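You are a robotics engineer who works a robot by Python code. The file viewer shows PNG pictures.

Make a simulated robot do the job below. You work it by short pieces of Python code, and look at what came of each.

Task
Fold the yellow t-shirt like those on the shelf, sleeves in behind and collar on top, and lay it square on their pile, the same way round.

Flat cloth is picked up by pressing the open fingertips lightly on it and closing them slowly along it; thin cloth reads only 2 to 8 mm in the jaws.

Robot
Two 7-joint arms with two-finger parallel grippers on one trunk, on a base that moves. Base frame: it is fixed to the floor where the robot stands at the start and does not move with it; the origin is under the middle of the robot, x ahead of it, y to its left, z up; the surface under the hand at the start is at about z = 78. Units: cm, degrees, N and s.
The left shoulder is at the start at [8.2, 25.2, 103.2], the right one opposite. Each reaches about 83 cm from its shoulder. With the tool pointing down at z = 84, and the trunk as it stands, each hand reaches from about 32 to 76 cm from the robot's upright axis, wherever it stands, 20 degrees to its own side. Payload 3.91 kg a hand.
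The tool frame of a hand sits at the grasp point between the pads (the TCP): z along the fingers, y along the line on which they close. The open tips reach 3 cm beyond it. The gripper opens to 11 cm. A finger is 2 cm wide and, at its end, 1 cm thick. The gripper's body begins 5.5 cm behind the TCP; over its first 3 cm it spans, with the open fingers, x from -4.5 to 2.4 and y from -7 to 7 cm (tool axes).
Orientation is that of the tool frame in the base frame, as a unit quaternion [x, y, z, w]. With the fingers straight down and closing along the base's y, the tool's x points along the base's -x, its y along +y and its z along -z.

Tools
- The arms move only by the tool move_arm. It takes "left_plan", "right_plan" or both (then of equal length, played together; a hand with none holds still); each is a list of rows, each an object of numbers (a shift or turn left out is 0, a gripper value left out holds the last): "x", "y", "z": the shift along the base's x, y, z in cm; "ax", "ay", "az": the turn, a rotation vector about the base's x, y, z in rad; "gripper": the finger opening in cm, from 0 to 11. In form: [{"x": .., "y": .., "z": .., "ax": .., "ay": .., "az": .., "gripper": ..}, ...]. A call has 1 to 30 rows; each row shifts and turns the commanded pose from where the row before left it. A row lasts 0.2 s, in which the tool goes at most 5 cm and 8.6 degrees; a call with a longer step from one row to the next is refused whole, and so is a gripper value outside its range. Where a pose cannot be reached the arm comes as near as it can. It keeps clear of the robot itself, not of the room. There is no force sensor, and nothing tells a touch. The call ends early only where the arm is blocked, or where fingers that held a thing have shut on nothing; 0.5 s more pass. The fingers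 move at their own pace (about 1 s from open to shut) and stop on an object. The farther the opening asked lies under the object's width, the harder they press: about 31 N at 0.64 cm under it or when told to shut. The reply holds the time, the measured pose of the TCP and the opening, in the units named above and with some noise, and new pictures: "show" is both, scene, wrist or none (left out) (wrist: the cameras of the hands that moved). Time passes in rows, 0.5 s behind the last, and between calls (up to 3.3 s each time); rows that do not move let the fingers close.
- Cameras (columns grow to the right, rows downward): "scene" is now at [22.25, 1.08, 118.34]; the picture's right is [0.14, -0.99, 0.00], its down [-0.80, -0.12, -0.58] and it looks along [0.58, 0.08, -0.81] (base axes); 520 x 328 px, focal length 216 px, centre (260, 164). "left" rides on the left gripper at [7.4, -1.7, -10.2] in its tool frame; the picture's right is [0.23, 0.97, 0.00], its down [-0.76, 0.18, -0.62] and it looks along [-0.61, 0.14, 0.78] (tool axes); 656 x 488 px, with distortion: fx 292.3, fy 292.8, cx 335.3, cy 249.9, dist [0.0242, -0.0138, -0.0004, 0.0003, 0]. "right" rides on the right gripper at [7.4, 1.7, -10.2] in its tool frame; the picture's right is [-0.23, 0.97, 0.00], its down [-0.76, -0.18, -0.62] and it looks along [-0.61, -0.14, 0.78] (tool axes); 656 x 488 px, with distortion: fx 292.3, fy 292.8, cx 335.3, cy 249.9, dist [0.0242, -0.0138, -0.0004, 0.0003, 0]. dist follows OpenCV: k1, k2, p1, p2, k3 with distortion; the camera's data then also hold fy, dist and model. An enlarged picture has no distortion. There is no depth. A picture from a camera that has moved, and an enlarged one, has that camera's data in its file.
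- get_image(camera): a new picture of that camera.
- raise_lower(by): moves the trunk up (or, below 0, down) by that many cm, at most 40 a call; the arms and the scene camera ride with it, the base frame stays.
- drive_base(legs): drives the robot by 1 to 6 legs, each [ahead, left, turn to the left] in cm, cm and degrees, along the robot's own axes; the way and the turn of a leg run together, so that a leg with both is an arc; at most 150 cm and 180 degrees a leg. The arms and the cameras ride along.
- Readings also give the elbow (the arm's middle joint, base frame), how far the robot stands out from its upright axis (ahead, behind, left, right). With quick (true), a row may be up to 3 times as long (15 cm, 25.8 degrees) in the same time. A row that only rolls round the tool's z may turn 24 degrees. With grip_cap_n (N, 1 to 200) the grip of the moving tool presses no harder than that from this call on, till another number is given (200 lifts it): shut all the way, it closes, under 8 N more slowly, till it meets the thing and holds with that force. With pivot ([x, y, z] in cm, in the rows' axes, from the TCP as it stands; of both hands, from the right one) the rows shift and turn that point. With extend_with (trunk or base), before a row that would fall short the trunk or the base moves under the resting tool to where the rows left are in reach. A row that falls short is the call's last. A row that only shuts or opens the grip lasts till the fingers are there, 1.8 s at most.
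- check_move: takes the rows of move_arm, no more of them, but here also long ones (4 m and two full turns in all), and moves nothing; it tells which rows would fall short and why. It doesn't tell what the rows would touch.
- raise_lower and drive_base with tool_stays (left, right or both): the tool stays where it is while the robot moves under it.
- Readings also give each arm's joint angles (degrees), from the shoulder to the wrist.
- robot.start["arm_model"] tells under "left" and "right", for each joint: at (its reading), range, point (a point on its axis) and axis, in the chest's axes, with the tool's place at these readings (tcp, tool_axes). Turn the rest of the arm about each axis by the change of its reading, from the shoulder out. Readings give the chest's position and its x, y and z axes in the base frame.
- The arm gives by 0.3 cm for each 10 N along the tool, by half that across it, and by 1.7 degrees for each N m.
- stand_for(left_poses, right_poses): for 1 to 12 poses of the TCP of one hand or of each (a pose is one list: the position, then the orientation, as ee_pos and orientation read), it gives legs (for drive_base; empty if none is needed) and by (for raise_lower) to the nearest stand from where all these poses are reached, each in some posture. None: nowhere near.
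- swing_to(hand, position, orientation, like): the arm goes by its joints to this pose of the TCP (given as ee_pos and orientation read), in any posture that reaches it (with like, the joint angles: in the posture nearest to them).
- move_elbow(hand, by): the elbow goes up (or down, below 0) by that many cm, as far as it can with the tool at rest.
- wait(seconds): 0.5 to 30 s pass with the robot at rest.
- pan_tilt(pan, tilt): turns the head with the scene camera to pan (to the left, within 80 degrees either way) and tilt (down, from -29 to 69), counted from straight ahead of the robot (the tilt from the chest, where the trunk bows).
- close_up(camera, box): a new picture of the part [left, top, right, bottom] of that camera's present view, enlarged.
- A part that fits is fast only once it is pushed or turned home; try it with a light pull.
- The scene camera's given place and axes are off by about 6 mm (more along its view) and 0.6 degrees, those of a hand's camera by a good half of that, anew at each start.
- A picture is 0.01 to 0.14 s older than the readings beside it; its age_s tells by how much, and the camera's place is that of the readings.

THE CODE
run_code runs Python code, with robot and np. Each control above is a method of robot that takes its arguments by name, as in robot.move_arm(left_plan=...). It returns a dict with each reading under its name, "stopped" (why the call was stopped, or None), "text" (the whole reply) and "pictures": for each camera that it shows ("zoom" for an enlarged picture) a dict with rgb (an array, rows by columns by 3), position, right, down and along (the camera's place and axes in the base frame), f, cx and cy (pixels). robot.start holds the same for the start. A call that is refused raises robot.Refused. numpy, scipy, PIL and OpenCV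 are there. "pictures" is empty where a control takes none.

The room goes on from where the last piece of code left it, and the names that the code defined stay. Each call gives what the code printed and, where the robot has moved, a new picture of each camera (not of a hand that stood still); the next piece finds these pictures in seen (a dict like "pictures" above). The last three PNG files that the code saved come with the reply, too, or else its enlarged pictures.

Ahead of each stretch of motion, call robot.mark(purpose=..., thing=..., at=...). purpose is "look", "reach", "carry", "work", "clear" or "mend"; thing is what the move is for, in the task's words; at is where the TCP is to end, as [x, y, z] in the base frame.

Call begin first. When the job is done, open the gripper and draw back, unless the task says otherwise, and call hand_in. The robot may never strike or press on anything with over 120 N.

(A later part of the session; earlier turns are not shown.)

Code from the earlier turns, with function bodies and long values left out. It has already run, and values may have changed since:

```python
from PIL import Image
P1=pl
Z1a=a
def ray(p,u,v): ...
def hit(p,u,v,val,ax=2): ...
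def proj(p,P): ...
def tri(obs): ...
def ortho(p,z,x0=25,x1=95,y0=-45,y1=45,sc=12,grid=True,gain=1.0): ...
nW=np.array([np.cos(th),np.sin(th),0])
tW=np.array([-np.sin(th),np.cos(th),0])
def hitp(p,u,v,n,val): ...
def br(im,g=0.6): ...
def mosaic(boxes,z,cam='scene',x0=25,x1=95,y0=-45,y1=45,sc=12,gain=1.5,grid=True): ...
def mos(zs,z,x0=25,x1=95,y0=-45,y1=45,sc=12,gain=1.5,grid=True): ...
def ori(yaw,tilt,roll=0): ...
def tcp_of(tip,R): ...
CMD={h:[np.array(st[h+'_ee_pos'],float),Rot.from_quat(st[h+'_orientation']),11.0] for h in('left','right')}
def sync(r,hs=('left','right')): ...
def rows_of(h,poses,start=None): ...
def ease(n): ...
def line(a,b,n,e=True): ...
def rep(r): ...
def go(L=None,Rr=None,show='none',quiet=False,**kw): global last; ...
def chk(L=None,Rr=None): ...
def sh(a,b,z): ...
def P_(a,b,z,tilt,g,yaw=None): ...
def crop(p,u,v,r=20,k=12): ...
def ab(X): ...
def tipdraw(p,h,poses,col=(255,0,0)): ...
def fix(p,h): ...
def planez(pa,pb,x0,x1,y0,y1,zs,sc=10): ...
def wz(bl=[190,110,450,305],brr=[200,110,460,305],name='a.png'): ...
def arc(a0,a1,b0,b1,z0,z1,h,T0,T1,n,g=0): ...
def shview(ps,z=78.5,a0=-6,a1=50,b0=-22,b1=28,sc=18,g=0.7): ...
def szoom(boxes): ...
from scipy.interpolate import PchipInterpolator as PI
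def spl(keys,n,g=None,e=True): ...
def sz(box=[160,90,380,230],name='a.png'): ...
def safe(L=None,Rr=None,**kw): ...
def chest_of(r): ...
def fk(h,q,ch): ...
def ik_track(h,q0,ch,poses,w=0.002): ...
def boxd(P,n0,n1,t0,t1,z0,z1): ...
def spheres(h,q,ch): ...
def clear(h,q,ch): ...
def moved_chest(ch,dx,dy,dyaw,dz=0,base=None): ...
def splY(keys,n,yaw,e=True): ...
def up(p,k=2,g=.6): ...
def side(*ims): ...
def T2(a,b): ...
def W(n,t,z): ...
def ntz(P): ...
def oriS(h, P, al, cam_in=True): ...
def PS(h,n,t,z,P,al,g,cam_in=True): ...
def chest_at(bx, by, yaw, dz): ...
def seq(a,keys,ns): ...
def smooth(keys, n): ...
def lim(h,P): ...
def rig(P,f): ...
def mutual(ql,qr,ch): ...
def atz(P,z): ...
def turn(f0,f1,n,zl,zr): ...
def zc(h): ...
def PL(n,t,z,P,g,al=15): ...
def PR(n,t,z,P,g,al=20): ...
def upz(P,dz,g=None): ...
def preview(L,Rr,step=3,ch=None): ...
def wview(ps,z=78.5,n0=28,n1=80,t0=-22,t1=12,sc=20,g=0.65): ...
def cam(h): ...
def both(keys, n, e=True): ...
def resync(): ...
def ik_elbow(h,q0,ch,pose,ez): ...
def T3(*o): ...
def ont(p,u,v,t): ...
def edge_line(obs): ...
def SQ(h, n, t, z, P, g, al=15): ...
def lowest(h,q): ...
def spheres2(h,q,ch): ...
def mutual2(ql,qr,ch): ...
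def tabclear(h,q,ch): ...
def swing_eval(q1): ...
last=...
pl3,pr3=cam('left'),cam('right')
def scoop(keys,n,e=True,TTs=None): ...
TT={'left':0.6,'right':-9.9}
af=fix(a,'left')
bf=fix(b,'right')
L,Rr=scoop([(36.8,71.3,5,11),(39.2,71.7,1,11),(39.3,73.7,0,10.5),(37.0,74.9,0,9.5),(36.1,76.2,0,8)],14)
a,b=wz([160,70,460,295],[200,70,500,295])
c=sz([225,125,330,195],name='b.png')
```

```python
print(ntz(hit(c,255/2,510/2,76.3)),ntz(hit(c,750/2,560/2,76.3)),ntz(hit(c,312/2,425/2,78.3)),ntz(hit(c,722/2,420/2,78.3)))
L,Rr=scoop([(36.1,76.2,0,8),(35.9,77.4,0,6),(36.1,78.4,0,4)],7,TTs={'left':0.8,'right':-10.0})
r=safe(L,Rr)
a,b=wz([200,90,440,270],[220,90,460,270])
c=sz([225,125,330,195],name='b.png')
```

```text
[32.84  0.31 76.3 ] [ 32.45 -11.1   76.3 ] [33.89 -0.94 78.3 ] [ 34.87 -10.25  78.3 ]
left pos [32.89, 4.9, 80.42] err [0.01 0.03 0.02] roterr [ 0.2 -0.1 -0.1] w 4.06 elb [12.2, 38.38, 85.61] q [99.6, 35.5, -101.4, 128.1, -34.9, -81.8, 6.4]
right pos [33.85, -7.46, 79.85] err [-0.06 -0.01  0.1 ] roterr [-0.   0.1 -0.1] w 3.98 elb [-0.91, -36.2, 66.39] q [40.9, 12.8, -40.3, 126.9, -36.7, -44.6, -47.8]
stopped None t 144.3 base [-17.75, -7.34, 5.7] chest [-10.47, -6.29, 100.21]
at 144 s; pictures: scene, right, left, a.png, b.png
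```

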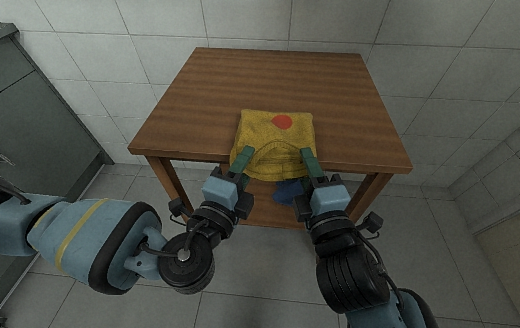

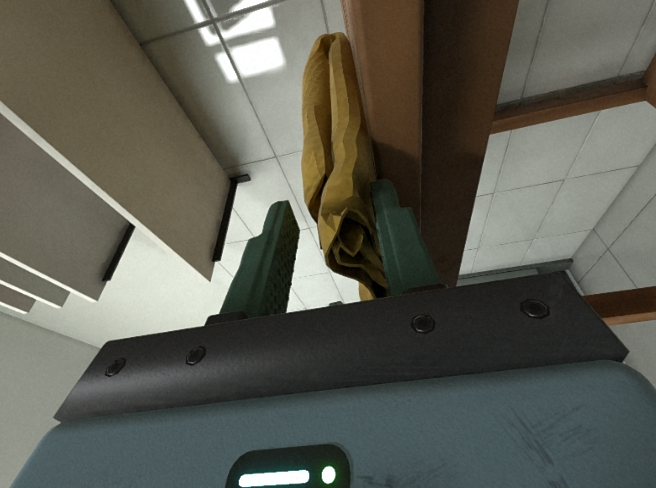

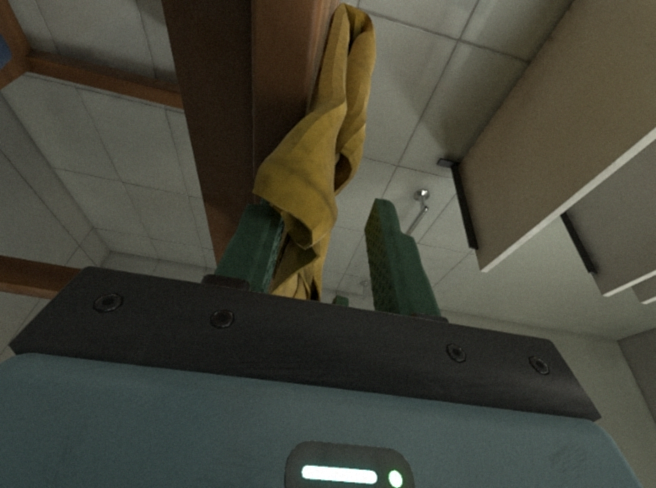

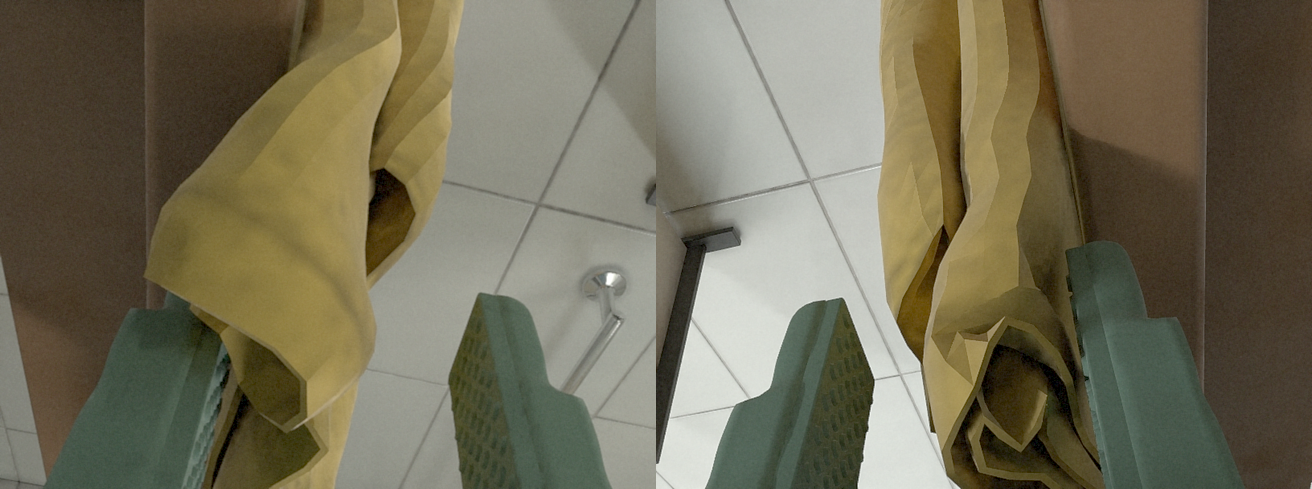

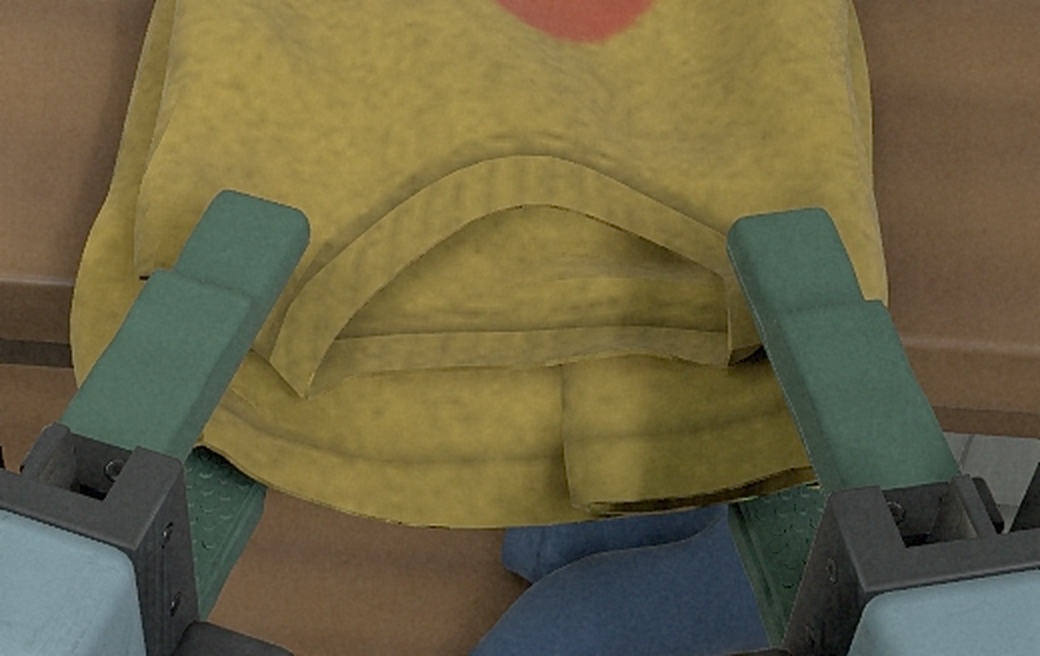

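```python
TT={'left':0.8,'right':-10.0}
L,Rr=scoop([(36.1,78.4,0,4),(36.3,79.6,-4,4),(38.0,79.8,-6,4)],7)
r=safe(L,Rr)
a,b=wz([200,70,470,270],[200,70,470,270])
c=sz([215,100,335,190],name='b.png')
```

```text
left pos [35.0, 5.09, 82.1] err [0.   0.01 0.01] roterr [-0.1 -0.2 -0.1] w 4.06 elb [13.02, 38.61, 87.71] q [103.6, 36.0, -97.5, 128.2, -22.5, -79.0, 5.2]
right pos [36.01, -7.28, 81.46] err [-0.01 -0.05  0.02] roterr [-0.  -0.  -0.1] w 3.98 elb [3.12, -35.49, 67.29] q [47.9, 12.3, -39.8, 127.1, -25.5, -54.3, -52.5]
stopped None t 146.3 base [-17.75, -7.34, 5.7] chest [-10.48, -6.29, 100.3]
at 146 s; pictures: scene, right, left, a.png, b.png
```

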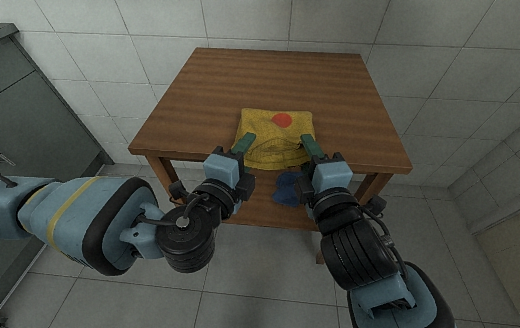

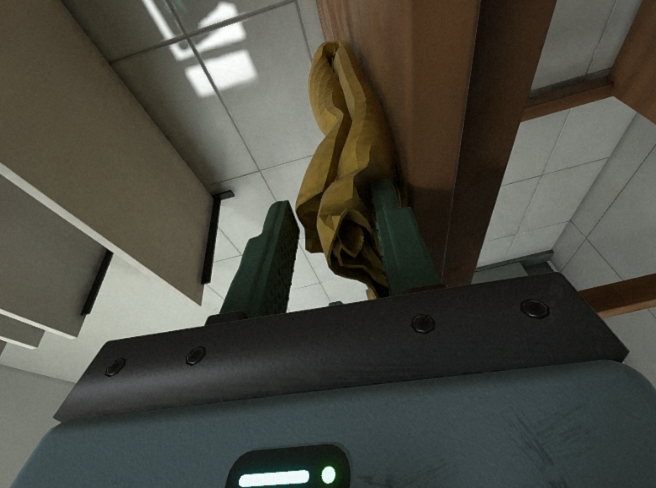

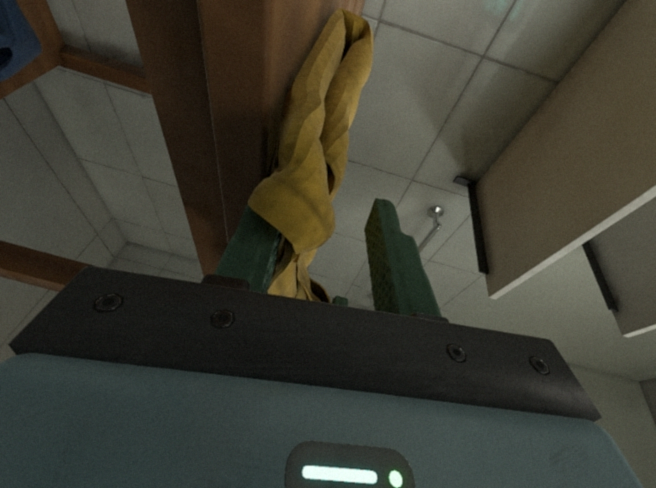

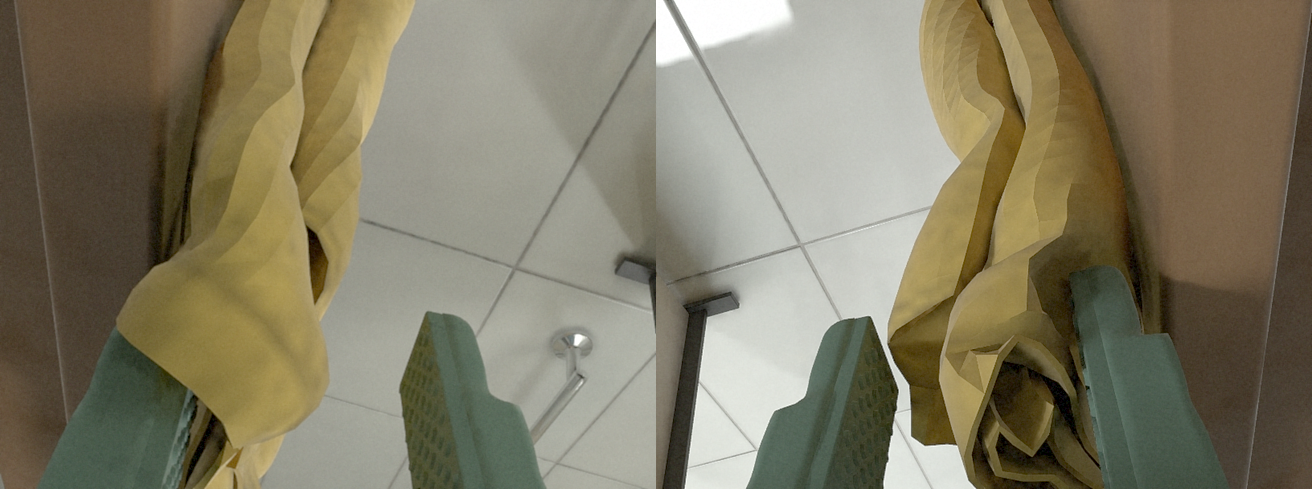

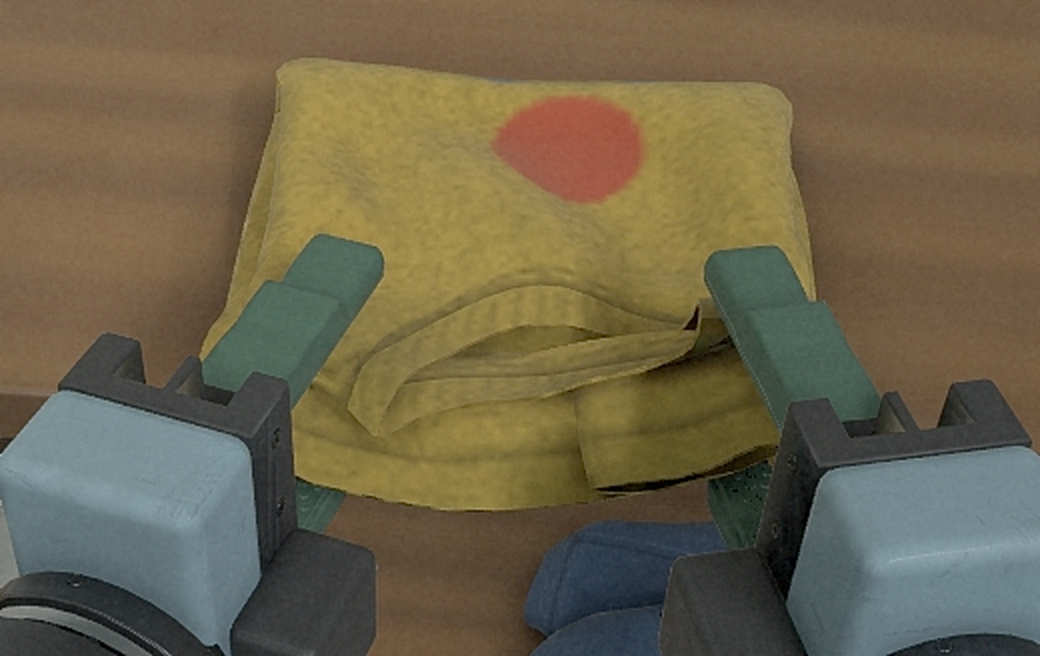

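```python
af=fix(a,'left');bf=fix(b,'right')
c2=sz([268,128,328,172],name='b.png')
print('R collar tip',T3((bf,913-656,440),(c,697/2,330/2)),T3((bf,955-656,443),(c,690/2,350/2)))
for nm,(u,v) in dict(tipR=(700,300),sh=(730,335),tipL=(380,435),fingR=(712,252),fingR2=(780,248)).items(): print(nm,[ntz(hit(c,u/2,v/2,z)) for z in(81,82,84.5)])
print('shoulder corner R',[ntz(hitp(bf,890-656,340,tW,t)) for t in(-12.5,-13.5)],[ntz(hitp(bf,913-656,440,tW,t)) for t in(-9.5,-10.5)])
for h in('left','right'): print(h,ntz(CMD[h][0]+3*CMD[h][1].apply([0,0,1])))
```

```text
R collar tip (array([36.65, -9.31, 83.3 ]), array([0.56, 0.56])) (array([36.48, -9.18, 82.52]), array([0.66, 0.66]))
tipR [array([ 40.94, -10.19,  81.  ]), array([ 39.88, -10.02,  82.  ]), array([37.25, -9.6 , 84.5 ])]
sh [array([ 39.51, -11.05,  81.  ]), array([ 38.5 , -10.85,  82.  ]), array([ 35.97, -10.36,  84.5 ])]
tipL [array([34.62, -1.01, 81.  ]), array([33.75, -1.11, 82.  ]), array([31.59, -1.37, 84.5 ])]
fingR [array([ 43.14, -10.63,  81.  ]), array([ 42.03, -10.45,  82.  ]), array([39.23, -9.99, 84.5 ])]
fingR2 [array([ 43.52, -12.77,  81.  ]), array([ 42.39, -12.52,  82.  ]), array([ 39.57, -11.91,  84.5 ])]
shoulder corner R [array([ 35.69, -12.5 ,  82.33]), array([ 34.6 , -13.5 ,  82.08])] [array([35.94, -9.5 , 82.84]), array([ 35.13, -10.5 ,  82.61])]
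left [38.21  0.8  81.79]
right [ 38.01 -10.    81.14]
at 146 s; pictures: b.png
```

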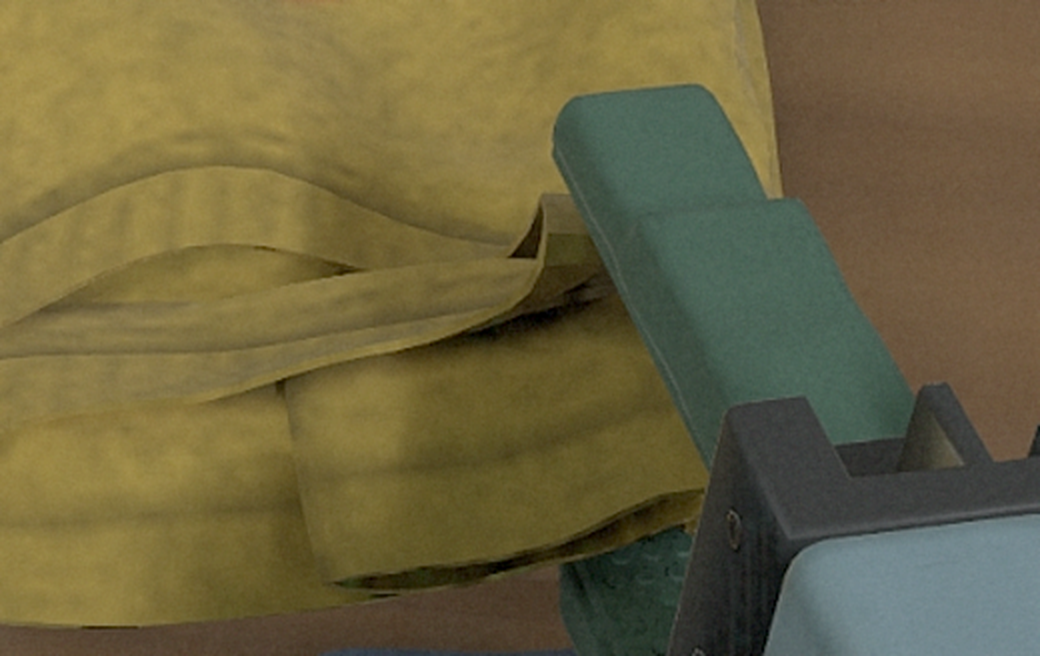

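```python
robot.mark(purpose='carry',thing='yellow t-shirt: to the pile on the shelf',at=[float(x) for x in SQ('right',74,-11,125.5,-15,0)[0]])
L,_=scoop([(38.0,79.8,-6,4),(38.0,79.8,-10,3.9),(37.7,79.8,-10,2.6),(37.3,79.8,-10,1.3),(37.0,79.8,-10,0)],9,e=False)
_,Rr=scoop([(38.0,79.8,-6,4),(38.2,79.8,-19,4.3),(37.8,79.8,-18,2.9),(37.3,79.8,-14,1.4),(37.0,79.8,-10,0)],9,e=False)
L+=[L[-1]];Rr+=[Rr[-1]]
print(lim('left',L),lim('right',Rr))
r=safe(L,Rr)
a,b=wz([200,70,470,270],[200,70,470,270])
c=sz([215,100,335,190],name='b.png')
```

```text
(np.float64(0.41), np.float64(2.49)) (np.float64(0.72), np.float64(8.16))
left pos [33.91, 4.92, 80.57] err [ 0.05 -0.04  0.02] roterr [ 0.3 -0.2  0.1] w 0.48 elb [13.0, 38.58, 87.39] q [103.3, 35.8, -98.3, 129.6, -19.4, -80.4, 5.2]
right pos [34.83, -7.34, 79.95] err [-0.06  0.01  0.05] roterr [ 0.1  0.1 -0.1] w 0.78 elb [2.4, -35.68, 67.02] q [46.6, 12.5, -40.4, 128.6, -23.7, -57.8, -52.8]
stopped None t 149.1 base [-17.75, -7.34, 5.7] chest [-10.46, -6.31, 100.19]
at 150 s; pictures: scene, right, left, a.png, b.png
```

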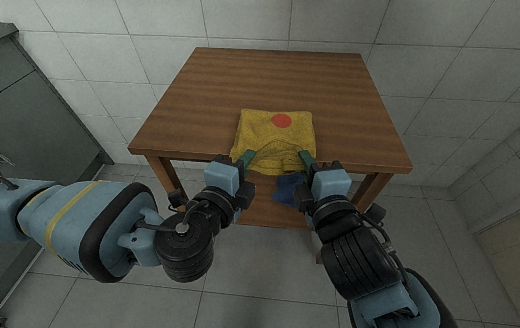

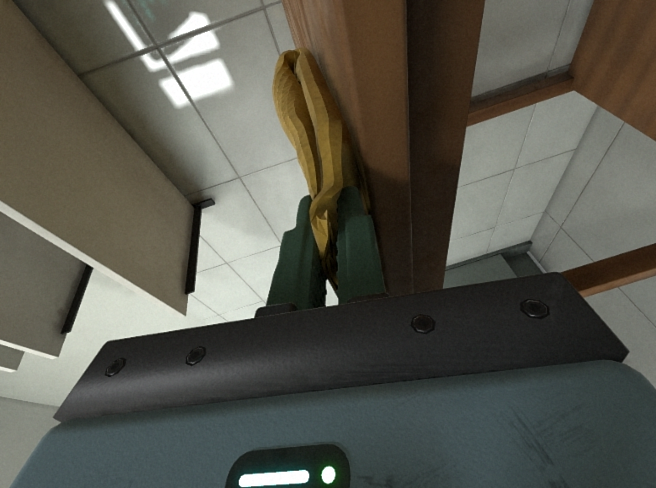

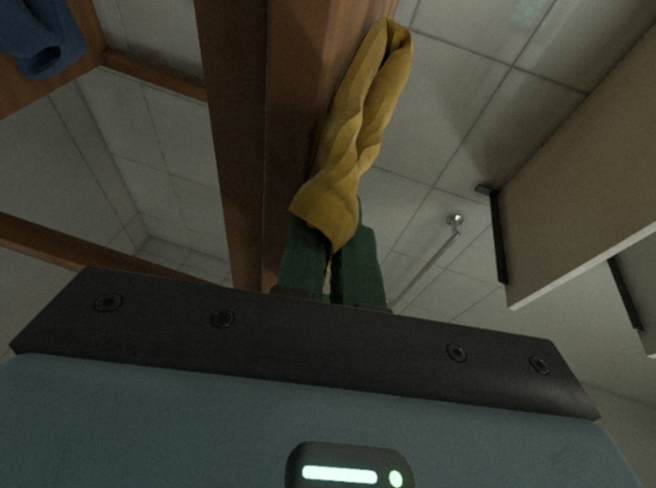

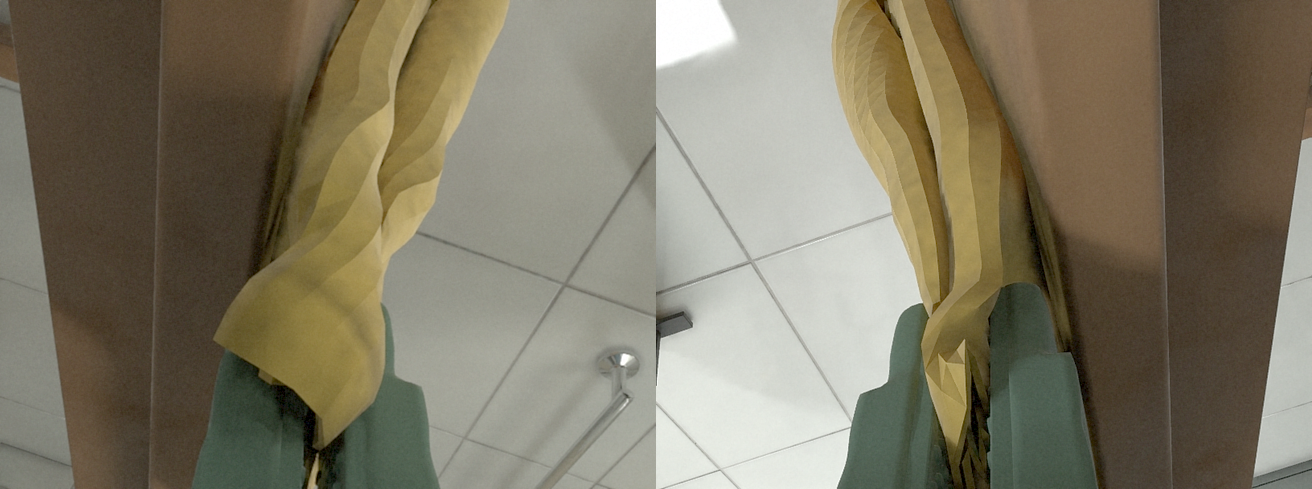

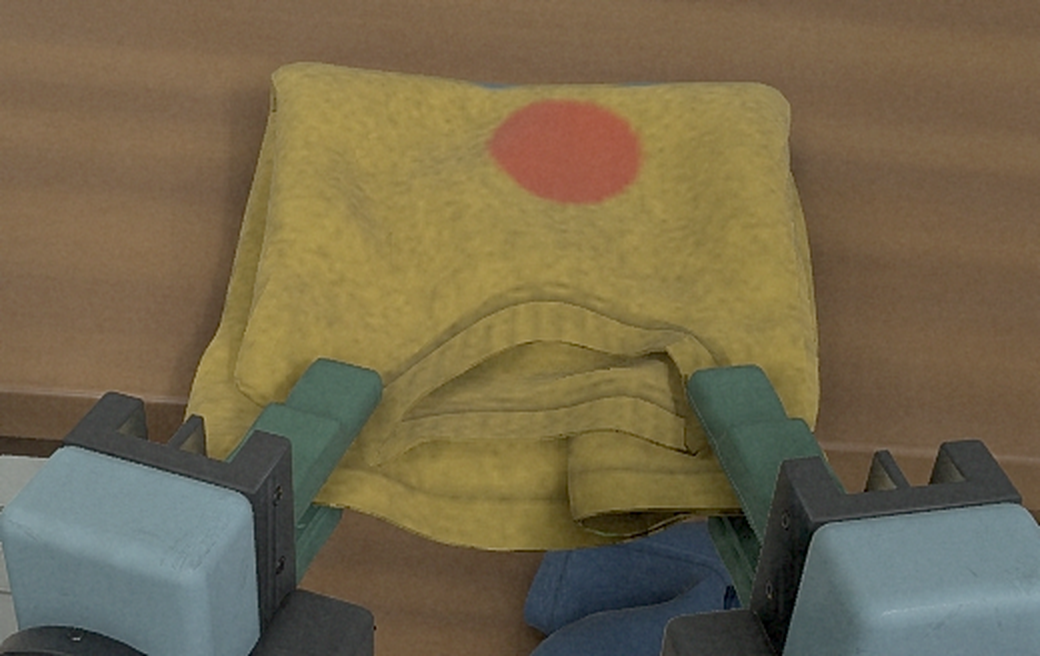

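```python
def hold(keys,n,e=True,al=15):
    # keys: n, z (lower pad tip), pitch, centre t, half spacing, grip
    K=np.array(keys,float);f=PI(np.linspace(0,1,len(K)),K,axis=0);ts=ease(n) if e else np.arange(1,n+1)/n
    return [[SQ(h,f(x)[0],f(x)[3]+s_*f(x)[4],f(x)[1],f(x)[2],max(0,f(x)[5]),al) for x in ts] for h,s_ in(('left',1),('right',-1))]
L,Rr=hold([(37,79.8,-10,-4.6,5.4,0),(39,86,-8,-4.6,5.7,0),(43,93,0,-4.6,5.75,0),(46,101,10,-4.6,5.75,0)],14)
print(lim('left',L),lim('right',Rr));preview(L,Rr,4)
r=safe(L,Rr)
a,b=wz([60,20,560,394],[100,20,600,394])
```

```text
(np.float64(2.25), np.float64(2.68)) (np.float64(2.25), np.float64(2.68))
0 [104.  36. -98. 130. -18. -80.   5.] 0.0 40.3 shelf 7 | [ 47.  12. -40. 129. -23. -59. -53.] 0.0 40.8 shelf 8 | 7.2
4 [109.  37. -94. 131. -11. -80.   2.] 0.0 36.0 shelf 7 | [ 55.  11. -39. 130. -18. -64. -57.] 0.0 36.6 shelf 8 | 7.7
8 [116.  37. -90. 126. -11. -74.  -0.] 0.0 29.7 shelf 7 | [ 65.   9. -36. 125. -15. -61. -59.] 0.0 30.3 shelf 8 | 7.8
12 [121.  36. -87. 121. -13. -70.  -1.] 0.0 25.6 shelf 7 | [ 73.   8. -34. 121. -15. -57. -60.] 0.0 26.1 shelf 8 | 7.8
13 [121.  36. -87. 121. -13. -69.  -1.] 0.0 25.2 shelf 7 | [ 74.   8. -34. 120. -15. -56. -60.] 0.0 25.6 shelf 8 | 7.8
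left pos [42.76, 6.15, 100.84] err [ 0.06 -0.05  0.1 ] roterr [ 0. -0. -0.] w 0.48 elb [15.3, 38.79, 96.61] q [120.8, 35.8, -86.8, 120.5, -13.3, -69.0, -1.3]
right pos [43.76, -6.81, 100.12] err [-0.04  0.    0.03] roterr [-0.1 -0.1  0.2] w 0.78 elb [16.09, -31.99, 74.4] q [73.9, 8.2, -34.1, 120.2, -14.9, -55.8, -59.6]
stopped None t 156.7 base [-17.75, -7.34, 5.7] chest [-10.48, -6.32, 100.36]
at 157 s; pictures: scene, right, left, a.png
```

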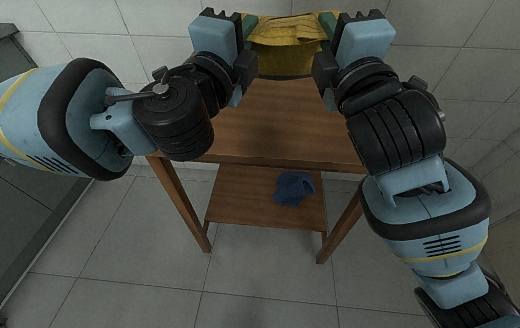

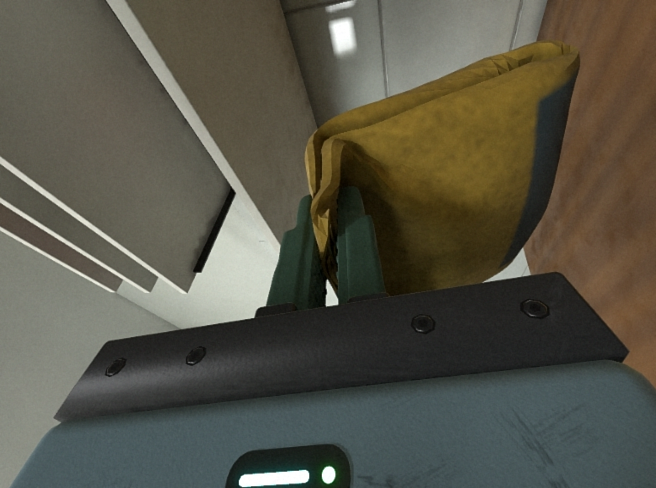

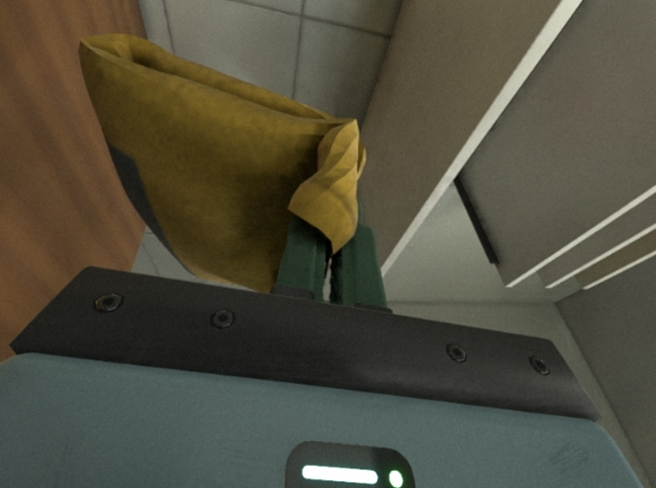

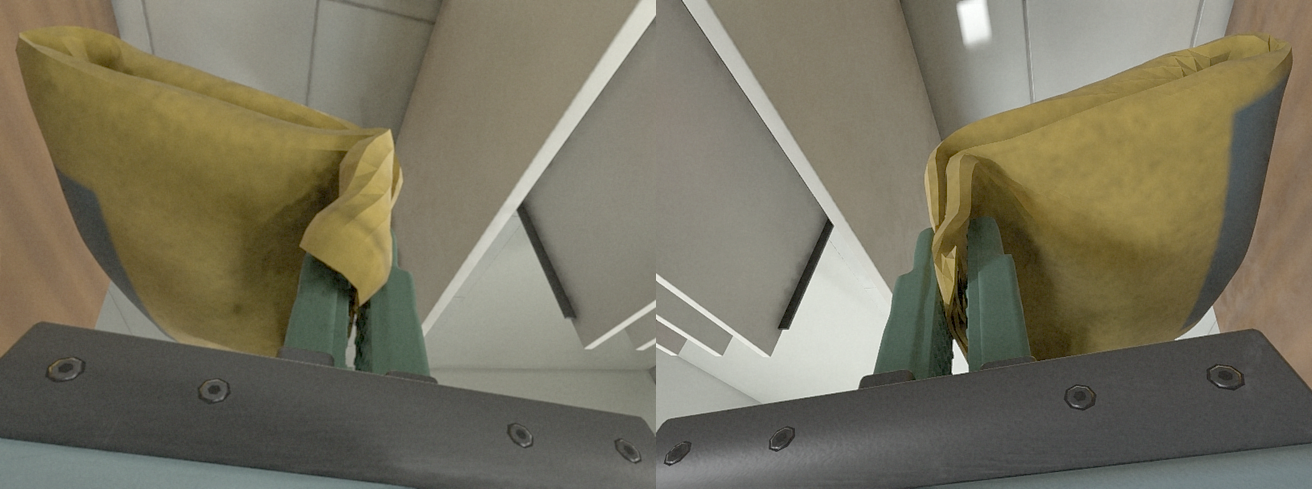

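```python
pl_,pr=cam('left'),cam('right')
print('bottom L',ont(pl_,82,44,4.5),ont(pl_,125,36,4.5),'R',ont(pr,578,56,-13.5),ont(pr,545,42,-13.5),'bend',ont(pl_,358,120,4),ont(pr,312,135,-13))
print(last['trunk travel left (down, up)'])
r=robot.raise_lower(by=float(last['trunk travel left (down, up)'][1])-1);last=r;resync();rep(r);print(r['chest axes'],r['trunk travel left (down, up)'])
r=robot.pan_tilt(pan=0,tilt=16);last=r
print(ntz(r['pictures']['scene']['position']),[ntz(CMD[h][0]+3*CMD[h][1].apply([0,0,1])) for h in('left','right')])
```

```text
bottom L [50.91  4.5  90.41] [52.34  4.5  91.64] R [ 50.21 -13.5   89.65] [ 51.97 -13.5   90.42] bend [ 49.27   4.   102.55] [ 47.96 -13.   101.21]
[-25.0, 26.5]
left pos [42.77, 6.18, 126.07] err [0. 0. 0.] roterr [0. 0. 0.] w 0.48 elb [7.7, 33.01, 112.0] q [71.4, 25.5, -57.7, 103.5, -14.8, -50.3, -24.9]
right pos [43.85, -6.75, 125.42] err [0. 0. 0.] roterr [0. 0. 0.] w 0.78 elb [12.11, -34.3, 104.59] q [56.6, 11.7, -38.1, 103.0, -14.8, -46.1, -49.1]
stopped None t 163.3 base [-17.74, -7.34, 5.7] chest [-18.57, -7.12, 125.52]
[[0.9815, 0.0996, -0.1634], [-0.101, 0.9949, -0.0001], [0.1625, 0.0166, 0.9866]] [-50.5, 1.0]
[ -6.18  -5.23 148.1 ] [array([ 46.02,   1.11, 126.56]), array([ 45.82, -10.3 , 125.91])]
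at 165 s; pictures: scene, right, left
```

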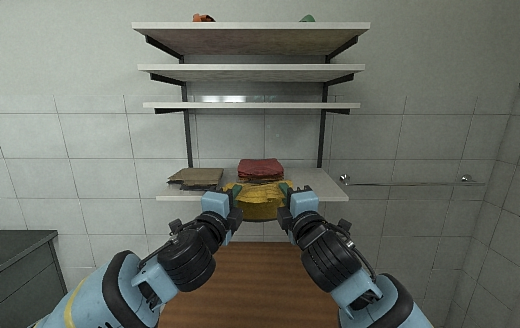

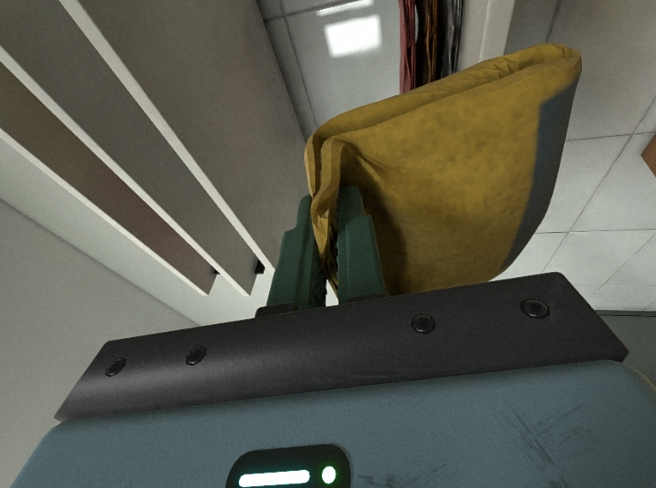

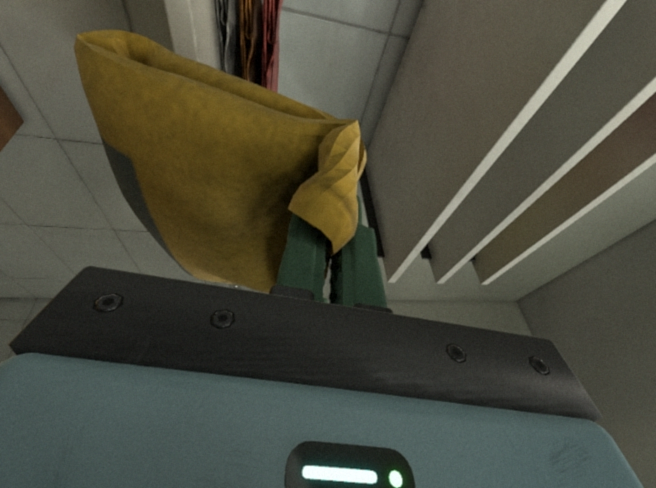

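```python
P3=robot.get_image(camera='scene')['pictures']['scene']
z1=robot.close_up(camera='scene',box=[218,144,304,198])['pictures']['zoom']
z2=robot.close_up(camera='scene',box=[130,85,390,215])['pictures']['zoom']
Image.fromarray(up(z1,2,.65)).save('a.png');Image.fromarray(up(z2,2,.8)).save('b.png')
```

```text
at 165 s; pictures: a.png, b.png
```

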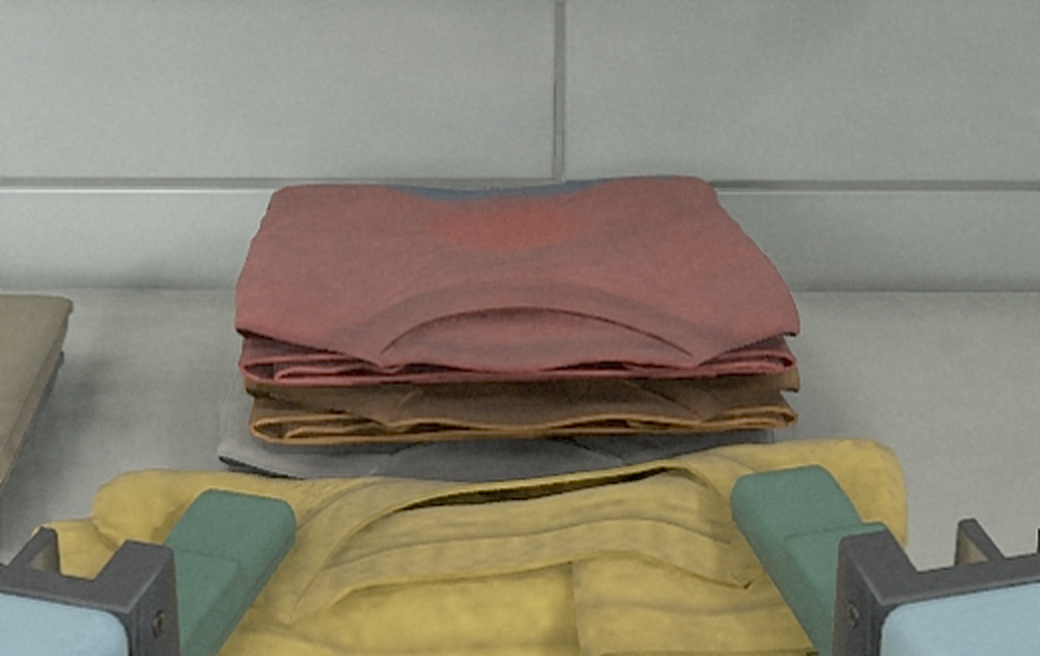

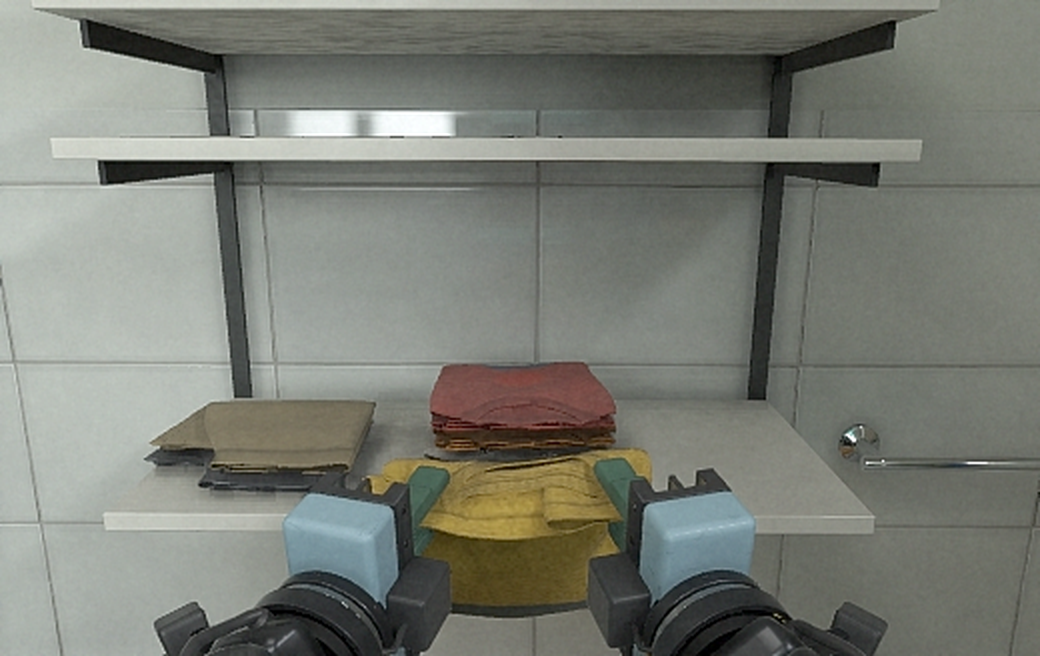

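```python
def TP(a,b): return T3((z1,a[0]/2,a[1]/2),(Z1a,b[0]/2,b[1]/2))
print('hem L',TP((241,366),(123,240)),'hem R',TP((795,360),(904,245)))
print('collar',TP((380,361),(327,210)),TP((697,363),(782,222)))
print('shoulder',TP((236,327),(120,190)),TP((800,332),(901,210)))
print('orange hem',TP((250,428),(138,330)),TP((797,421),(900,335)))
print('grey shoulder',TP((220,458),(92,383)))
print('tile cross',TP((560,186),(503,212)))
print('back top',edge_line([(z1,320/2,184/2),(Z1a,210/2,150/2)]),edge_line([(z1,670/2,177/2),(Z1a,640/2,152/2)]),'mid',edge_line([(z1,480/2,190/2),(Z1a,430/2,173/2)]))
print('shelf back',edge_line([(z1,900/2,292/2),(Z1a,980/2,334/2)]))
print('shelf front top',edge_line([(z2,800/2,517/2),(Z1a,520/2,562/2)]),'upper front bottom',edge_line([(z2,520/2,160/2),(P1,260,6)]))
for nm,p_ in(('back L',(275,192)),('back R',(712,184))): print(nm,[ntz(hit(z1,p_[0]/2,p_[1]/2,z)) for z in(124,124.7,125.4)])
print('trousers',[ntz(hit(z2,u/2,v/2,121.5)) for u,v in((376,403),(348,466))])
zl=robot.close_up(camera='left',box=[140,0,340,130])['pictures']['zoom'];zr=robot.close_up(camera='right',box=[340,0,540,130])['pictures']['zoom']
Image.fromarray(np.hstack([br(zl['rgb']),br(zr['rgb'])])).save('a.png')
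```

```text
hem L (array([ 67.36,   2.88, 123.17]), array([0.1, 0.1])) hem R (array([ 68.21, -13.86, 123.03]), array([0.08, 0.08]))
collar (array([ 65.71,  -1.4 , 123.9 ]), array([0.04, 0.04])) (array([ 66.14, -10.74, 123.66]), array([0.06, 0.06]))
shoulder (array([ 67.93,   3.03, 124.21]), array([0.07, 0.07])) (array([ 68.91, -14.01, 123.73]), array([0.03, 0.03]))
orange hem (array([ 67.25,   2.61, 121.26]), array([0.06, 0.06])) (array([ 68.59, -13.97, 120.98]), array([0.03, 0.03]))
grey shoulder (array([ 67.99,   3.67, 120.02]), array([0.09, 0.09]))
tile cross (array([ 91.69,  -7.13, 122.31]), array([0.03, 0.03]))
back top (array([ 83.12, 124.63]), array([0., 0.])) (array([ 84.51, 124.53]), array([ 0., -0.])) mid (array([ 85.12, 123.88]), array([0., 0.]))
shelf back (array([ 90.65, 118.32]), array([0., 0.]))
shelf front top (array([ 58.33, 118.31]), array([0., 0.])) upper front bottom (array([ 57.74, 146.46]), array([0., 0.]))
back L [array([ 84.4 ,   3.23, 124.  ]), array([ 81.77,   2.99, 124.7 ]), array([ 79.14,   2.74, 125.4 ])]
back R [array([ 85.54, -12.56, 124.  ]), array([ 82.88, -12.35, 124.7 ]), array([ 80.22, -12.13, 125.4 ])]
trousers [array([ 79.27,   9.79, 121.5 ]), array([ 61.48,   9.27, 121.5 ])]
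at 165 s; pictures: a.png
```

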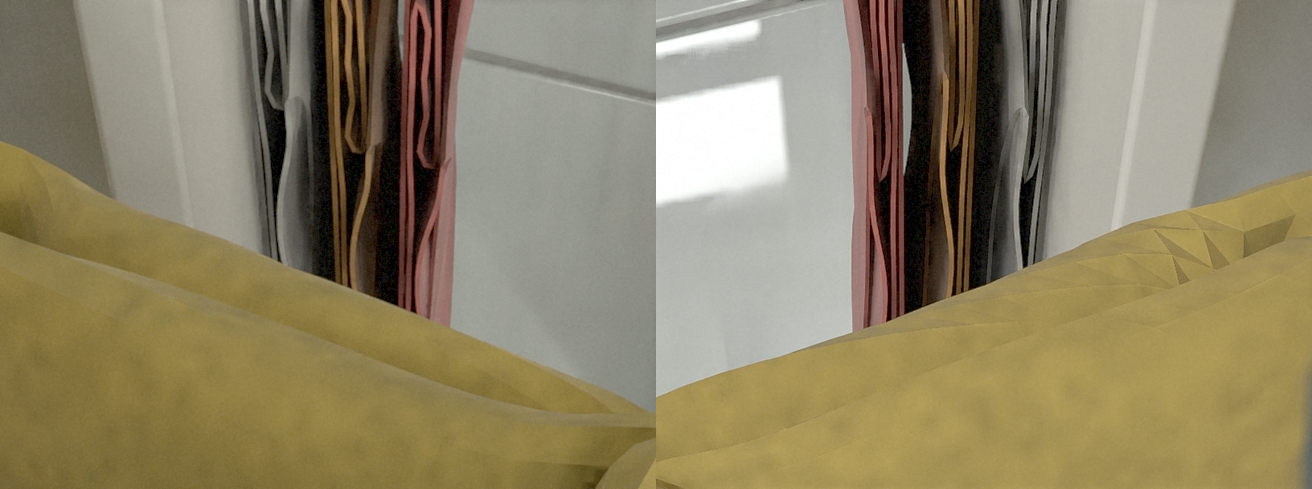

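```python
L,Rr=hold([(46.05,126.3,10,-4.6,5.75,0),(47,132.5,12.5,-4.9,5.75,0),(48,138.7,15,-5.2,5.75,0)],8)
print(lim('left',L),lim('right',Rr));preview(L,Rr,4)
r=safe(L,Rr)
pl_,pr=cam('left'),cam('right');PL4,PR4=pl_,pr
z3=robot.close_up(camera='scene',box=[190,95,330,200])['pictures']['zoom'];Image.fromarray(up(z3,2,.7)).save('a.png')
```

```text
(np.float64(2.01), np.float64(0.82)) (np.float64(2.01), np.float64(0.82))
0 [ 72.  25. -58. 103. -15. -50. -25.] 0.0 20.9 shelf 8 | [ 58.  12. -38. 103. -14. -46. -49.] 0.0 21.0 shelf 7 | 7.8
4 [ 80.  23. -56.  99.  -9. -50. -28.] 0.0 21.1 shelf 8 | [ 67.  11. -37. 100.  -9. -48. -52.] 0.0 21.0 shelf 7 | 7.8
7 [ 85.  22. -56.  96.  -6. -49. -30.] 0.0 21.6 upper 7 | [ 72.  11. -36.  97.  -6. -48. -53.] 0.0 21.9 shelf 7 | 7.8
left pos [44.8, 5.71, 138.36] err [ 0.02 -0.09  0.17] roterr [ 0.  -0.2  0. ] w 0.48 elb [11.0, 31.01, 118.79] q [84.7, 21.1, -55.0, 95.4, -6.3, -49.2, -31.2]
right pos [45.85, -7.27, 137.73] err [-0.03 -0.06  0.19] roterr [-0.  -0.1  0.1] w 0.78 elb [16.7, -33.5, 112.19] q [72.2, 10.9, -36.6, 96.6, -5.7, -47.6, -53.2]
stopped None t 166.8 base [-17.75, -7.34, 5.7] chest [-18.59, -7.13, 125.5]
at 167 s; pictures: scene, right, left, a.png
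```

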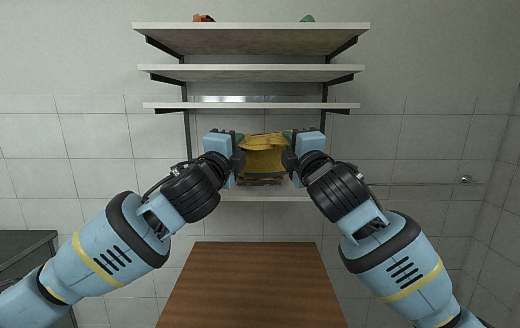

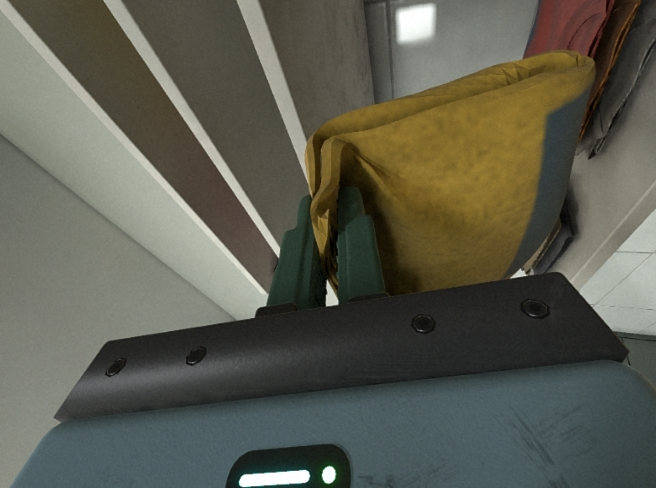

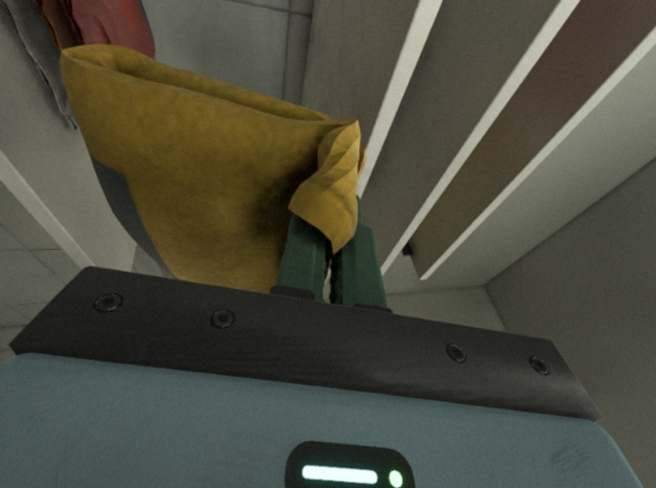

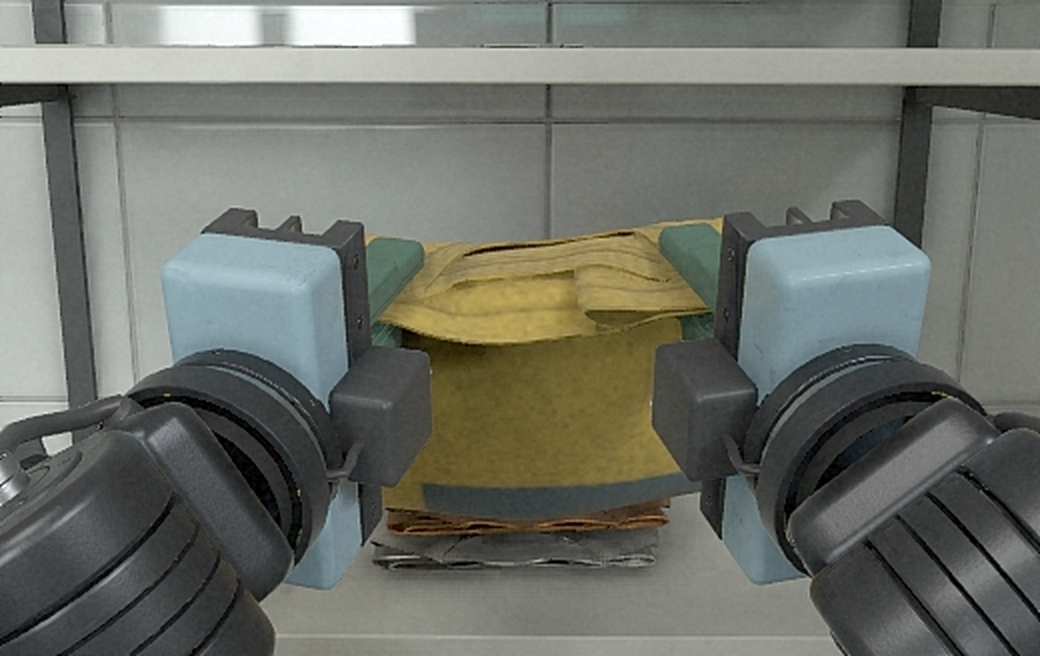

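```python
for nm,(u,v),n in(('bottom mid',(540,518),53),('hand top',(240,210),39.5),('hand top R',(860,203),39.5),('finger L top',(400,240),48),('finger R top',(690,226),48),('upper',(540,85),58.5),('bottom L',(388,510),53)):
    print(nm,ntz(hitp(z3,u/2,v/2,nW,n)))
print('bottom corner L',T3((pl_,62,55),(z3,386/2,510/2)))
print('bottom',ont(pl_,62,55,4.0),ont(pr,594,62,-14.2),'blue corner',T3((pl_,128,172),(z3,424/2,487/2)),T3((pr,549,112),(z3,700/2,480/2)))
print('upper edge in hands',edge_line([(pl_,420,0),(z3,270,42)]),edge_line([(pr,233,0),(z3,270,42)]))
print('grey corner',T3((pl_,76,128),(z3,658/2,560/2)),T3((pr,589,158),(z3,374/2,562/2)))
```

```text
bottom mid [ 53.    -6.11 126.89]
hand top [ 39.5    4.25 142.73]
hand top R [ 39.5  -16.62 142.97]
finger L top [ 48.    -0.36 140.53]
finger R top [ 48.   -11.99 141.1 ]
upper [ 58.5   -6.1  146.27]
bottom L [ 53.     0.96 127.29]
bottom corner L (array([ 57.61,   1.51, 125.89]), array([0.22, 0.22]))
bottom [ 52.5    4.   128.42] [ 52.42 -14.2  127.56] blue corner (array([ 51.39,  -0.88, 129.19]), array([0.23, 0.23])) (array([ 50.83, -13.2 , 129.27]), array([0.19, 0.19]))
upper edge in hands (array([ 60.06, 146.28]), array([0., 0.])) (array([ 59.92, 146.28]), array([0., 0.]))
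grey corner (array([ 72.99, -13.86, 117.13]), array([0.18, 0.18])) (array([ 67.82,   3.34, 118.23]), array([0.58, 0.58]))
at 167 s; pictures: none, as the robot has not moved
```

```python
r=robot.drive_base(legs=[[26,0.6,0]]);last=r;resync();rep(r)
print([ntz(CMD[h][0]+3*CMD[h][1].apply([0,0,1])) for h in('left','right')],ntz(r['pictures']['scene']['position']))
pl_,pr=cam('left'),cam('right');PL5,PR5=pl_,pr
z4=robot.close_up(camera='scene',box=[185,115,345,235])['pictures']['zoom'];Image.fromarray(up(z4,2,.65)).save('a.png')
Image.fromarray(np.hstack([br(pl_['rgb']),br(pr['rgb'])])).save('b.png')
```

```text
left pos [70.55, 8.4, 138.41] err [0. 0. 0.] roterr [0. 0. 0.] w 0.48 elb [37.0, 33.9, 118.7] q [84.7, 21.2, -55.0, 95.6, -6.3, -49.2, -31.2]
right pos [71.5, -4.64, 137.8] err [0. 0. 0.] roterr [0. 0. 0.] w 0.78 elb [42.2, -30.6, 112.31] q [72.2, 10.9, -36.6, 96.6, -5.7, -47.6, -53.2]
stopped None t 170.3 base [7.79, -3.97, 5.7] chest [7.13, -3.99, 125.53]
[array([ 73.83,   0.56, 139.17]), array([ 73.49, -10.96, 138.56])] [ 19.71  -4.79 148.11]
at 171 s; pictures: scene, right, left, a.png, b.png
```

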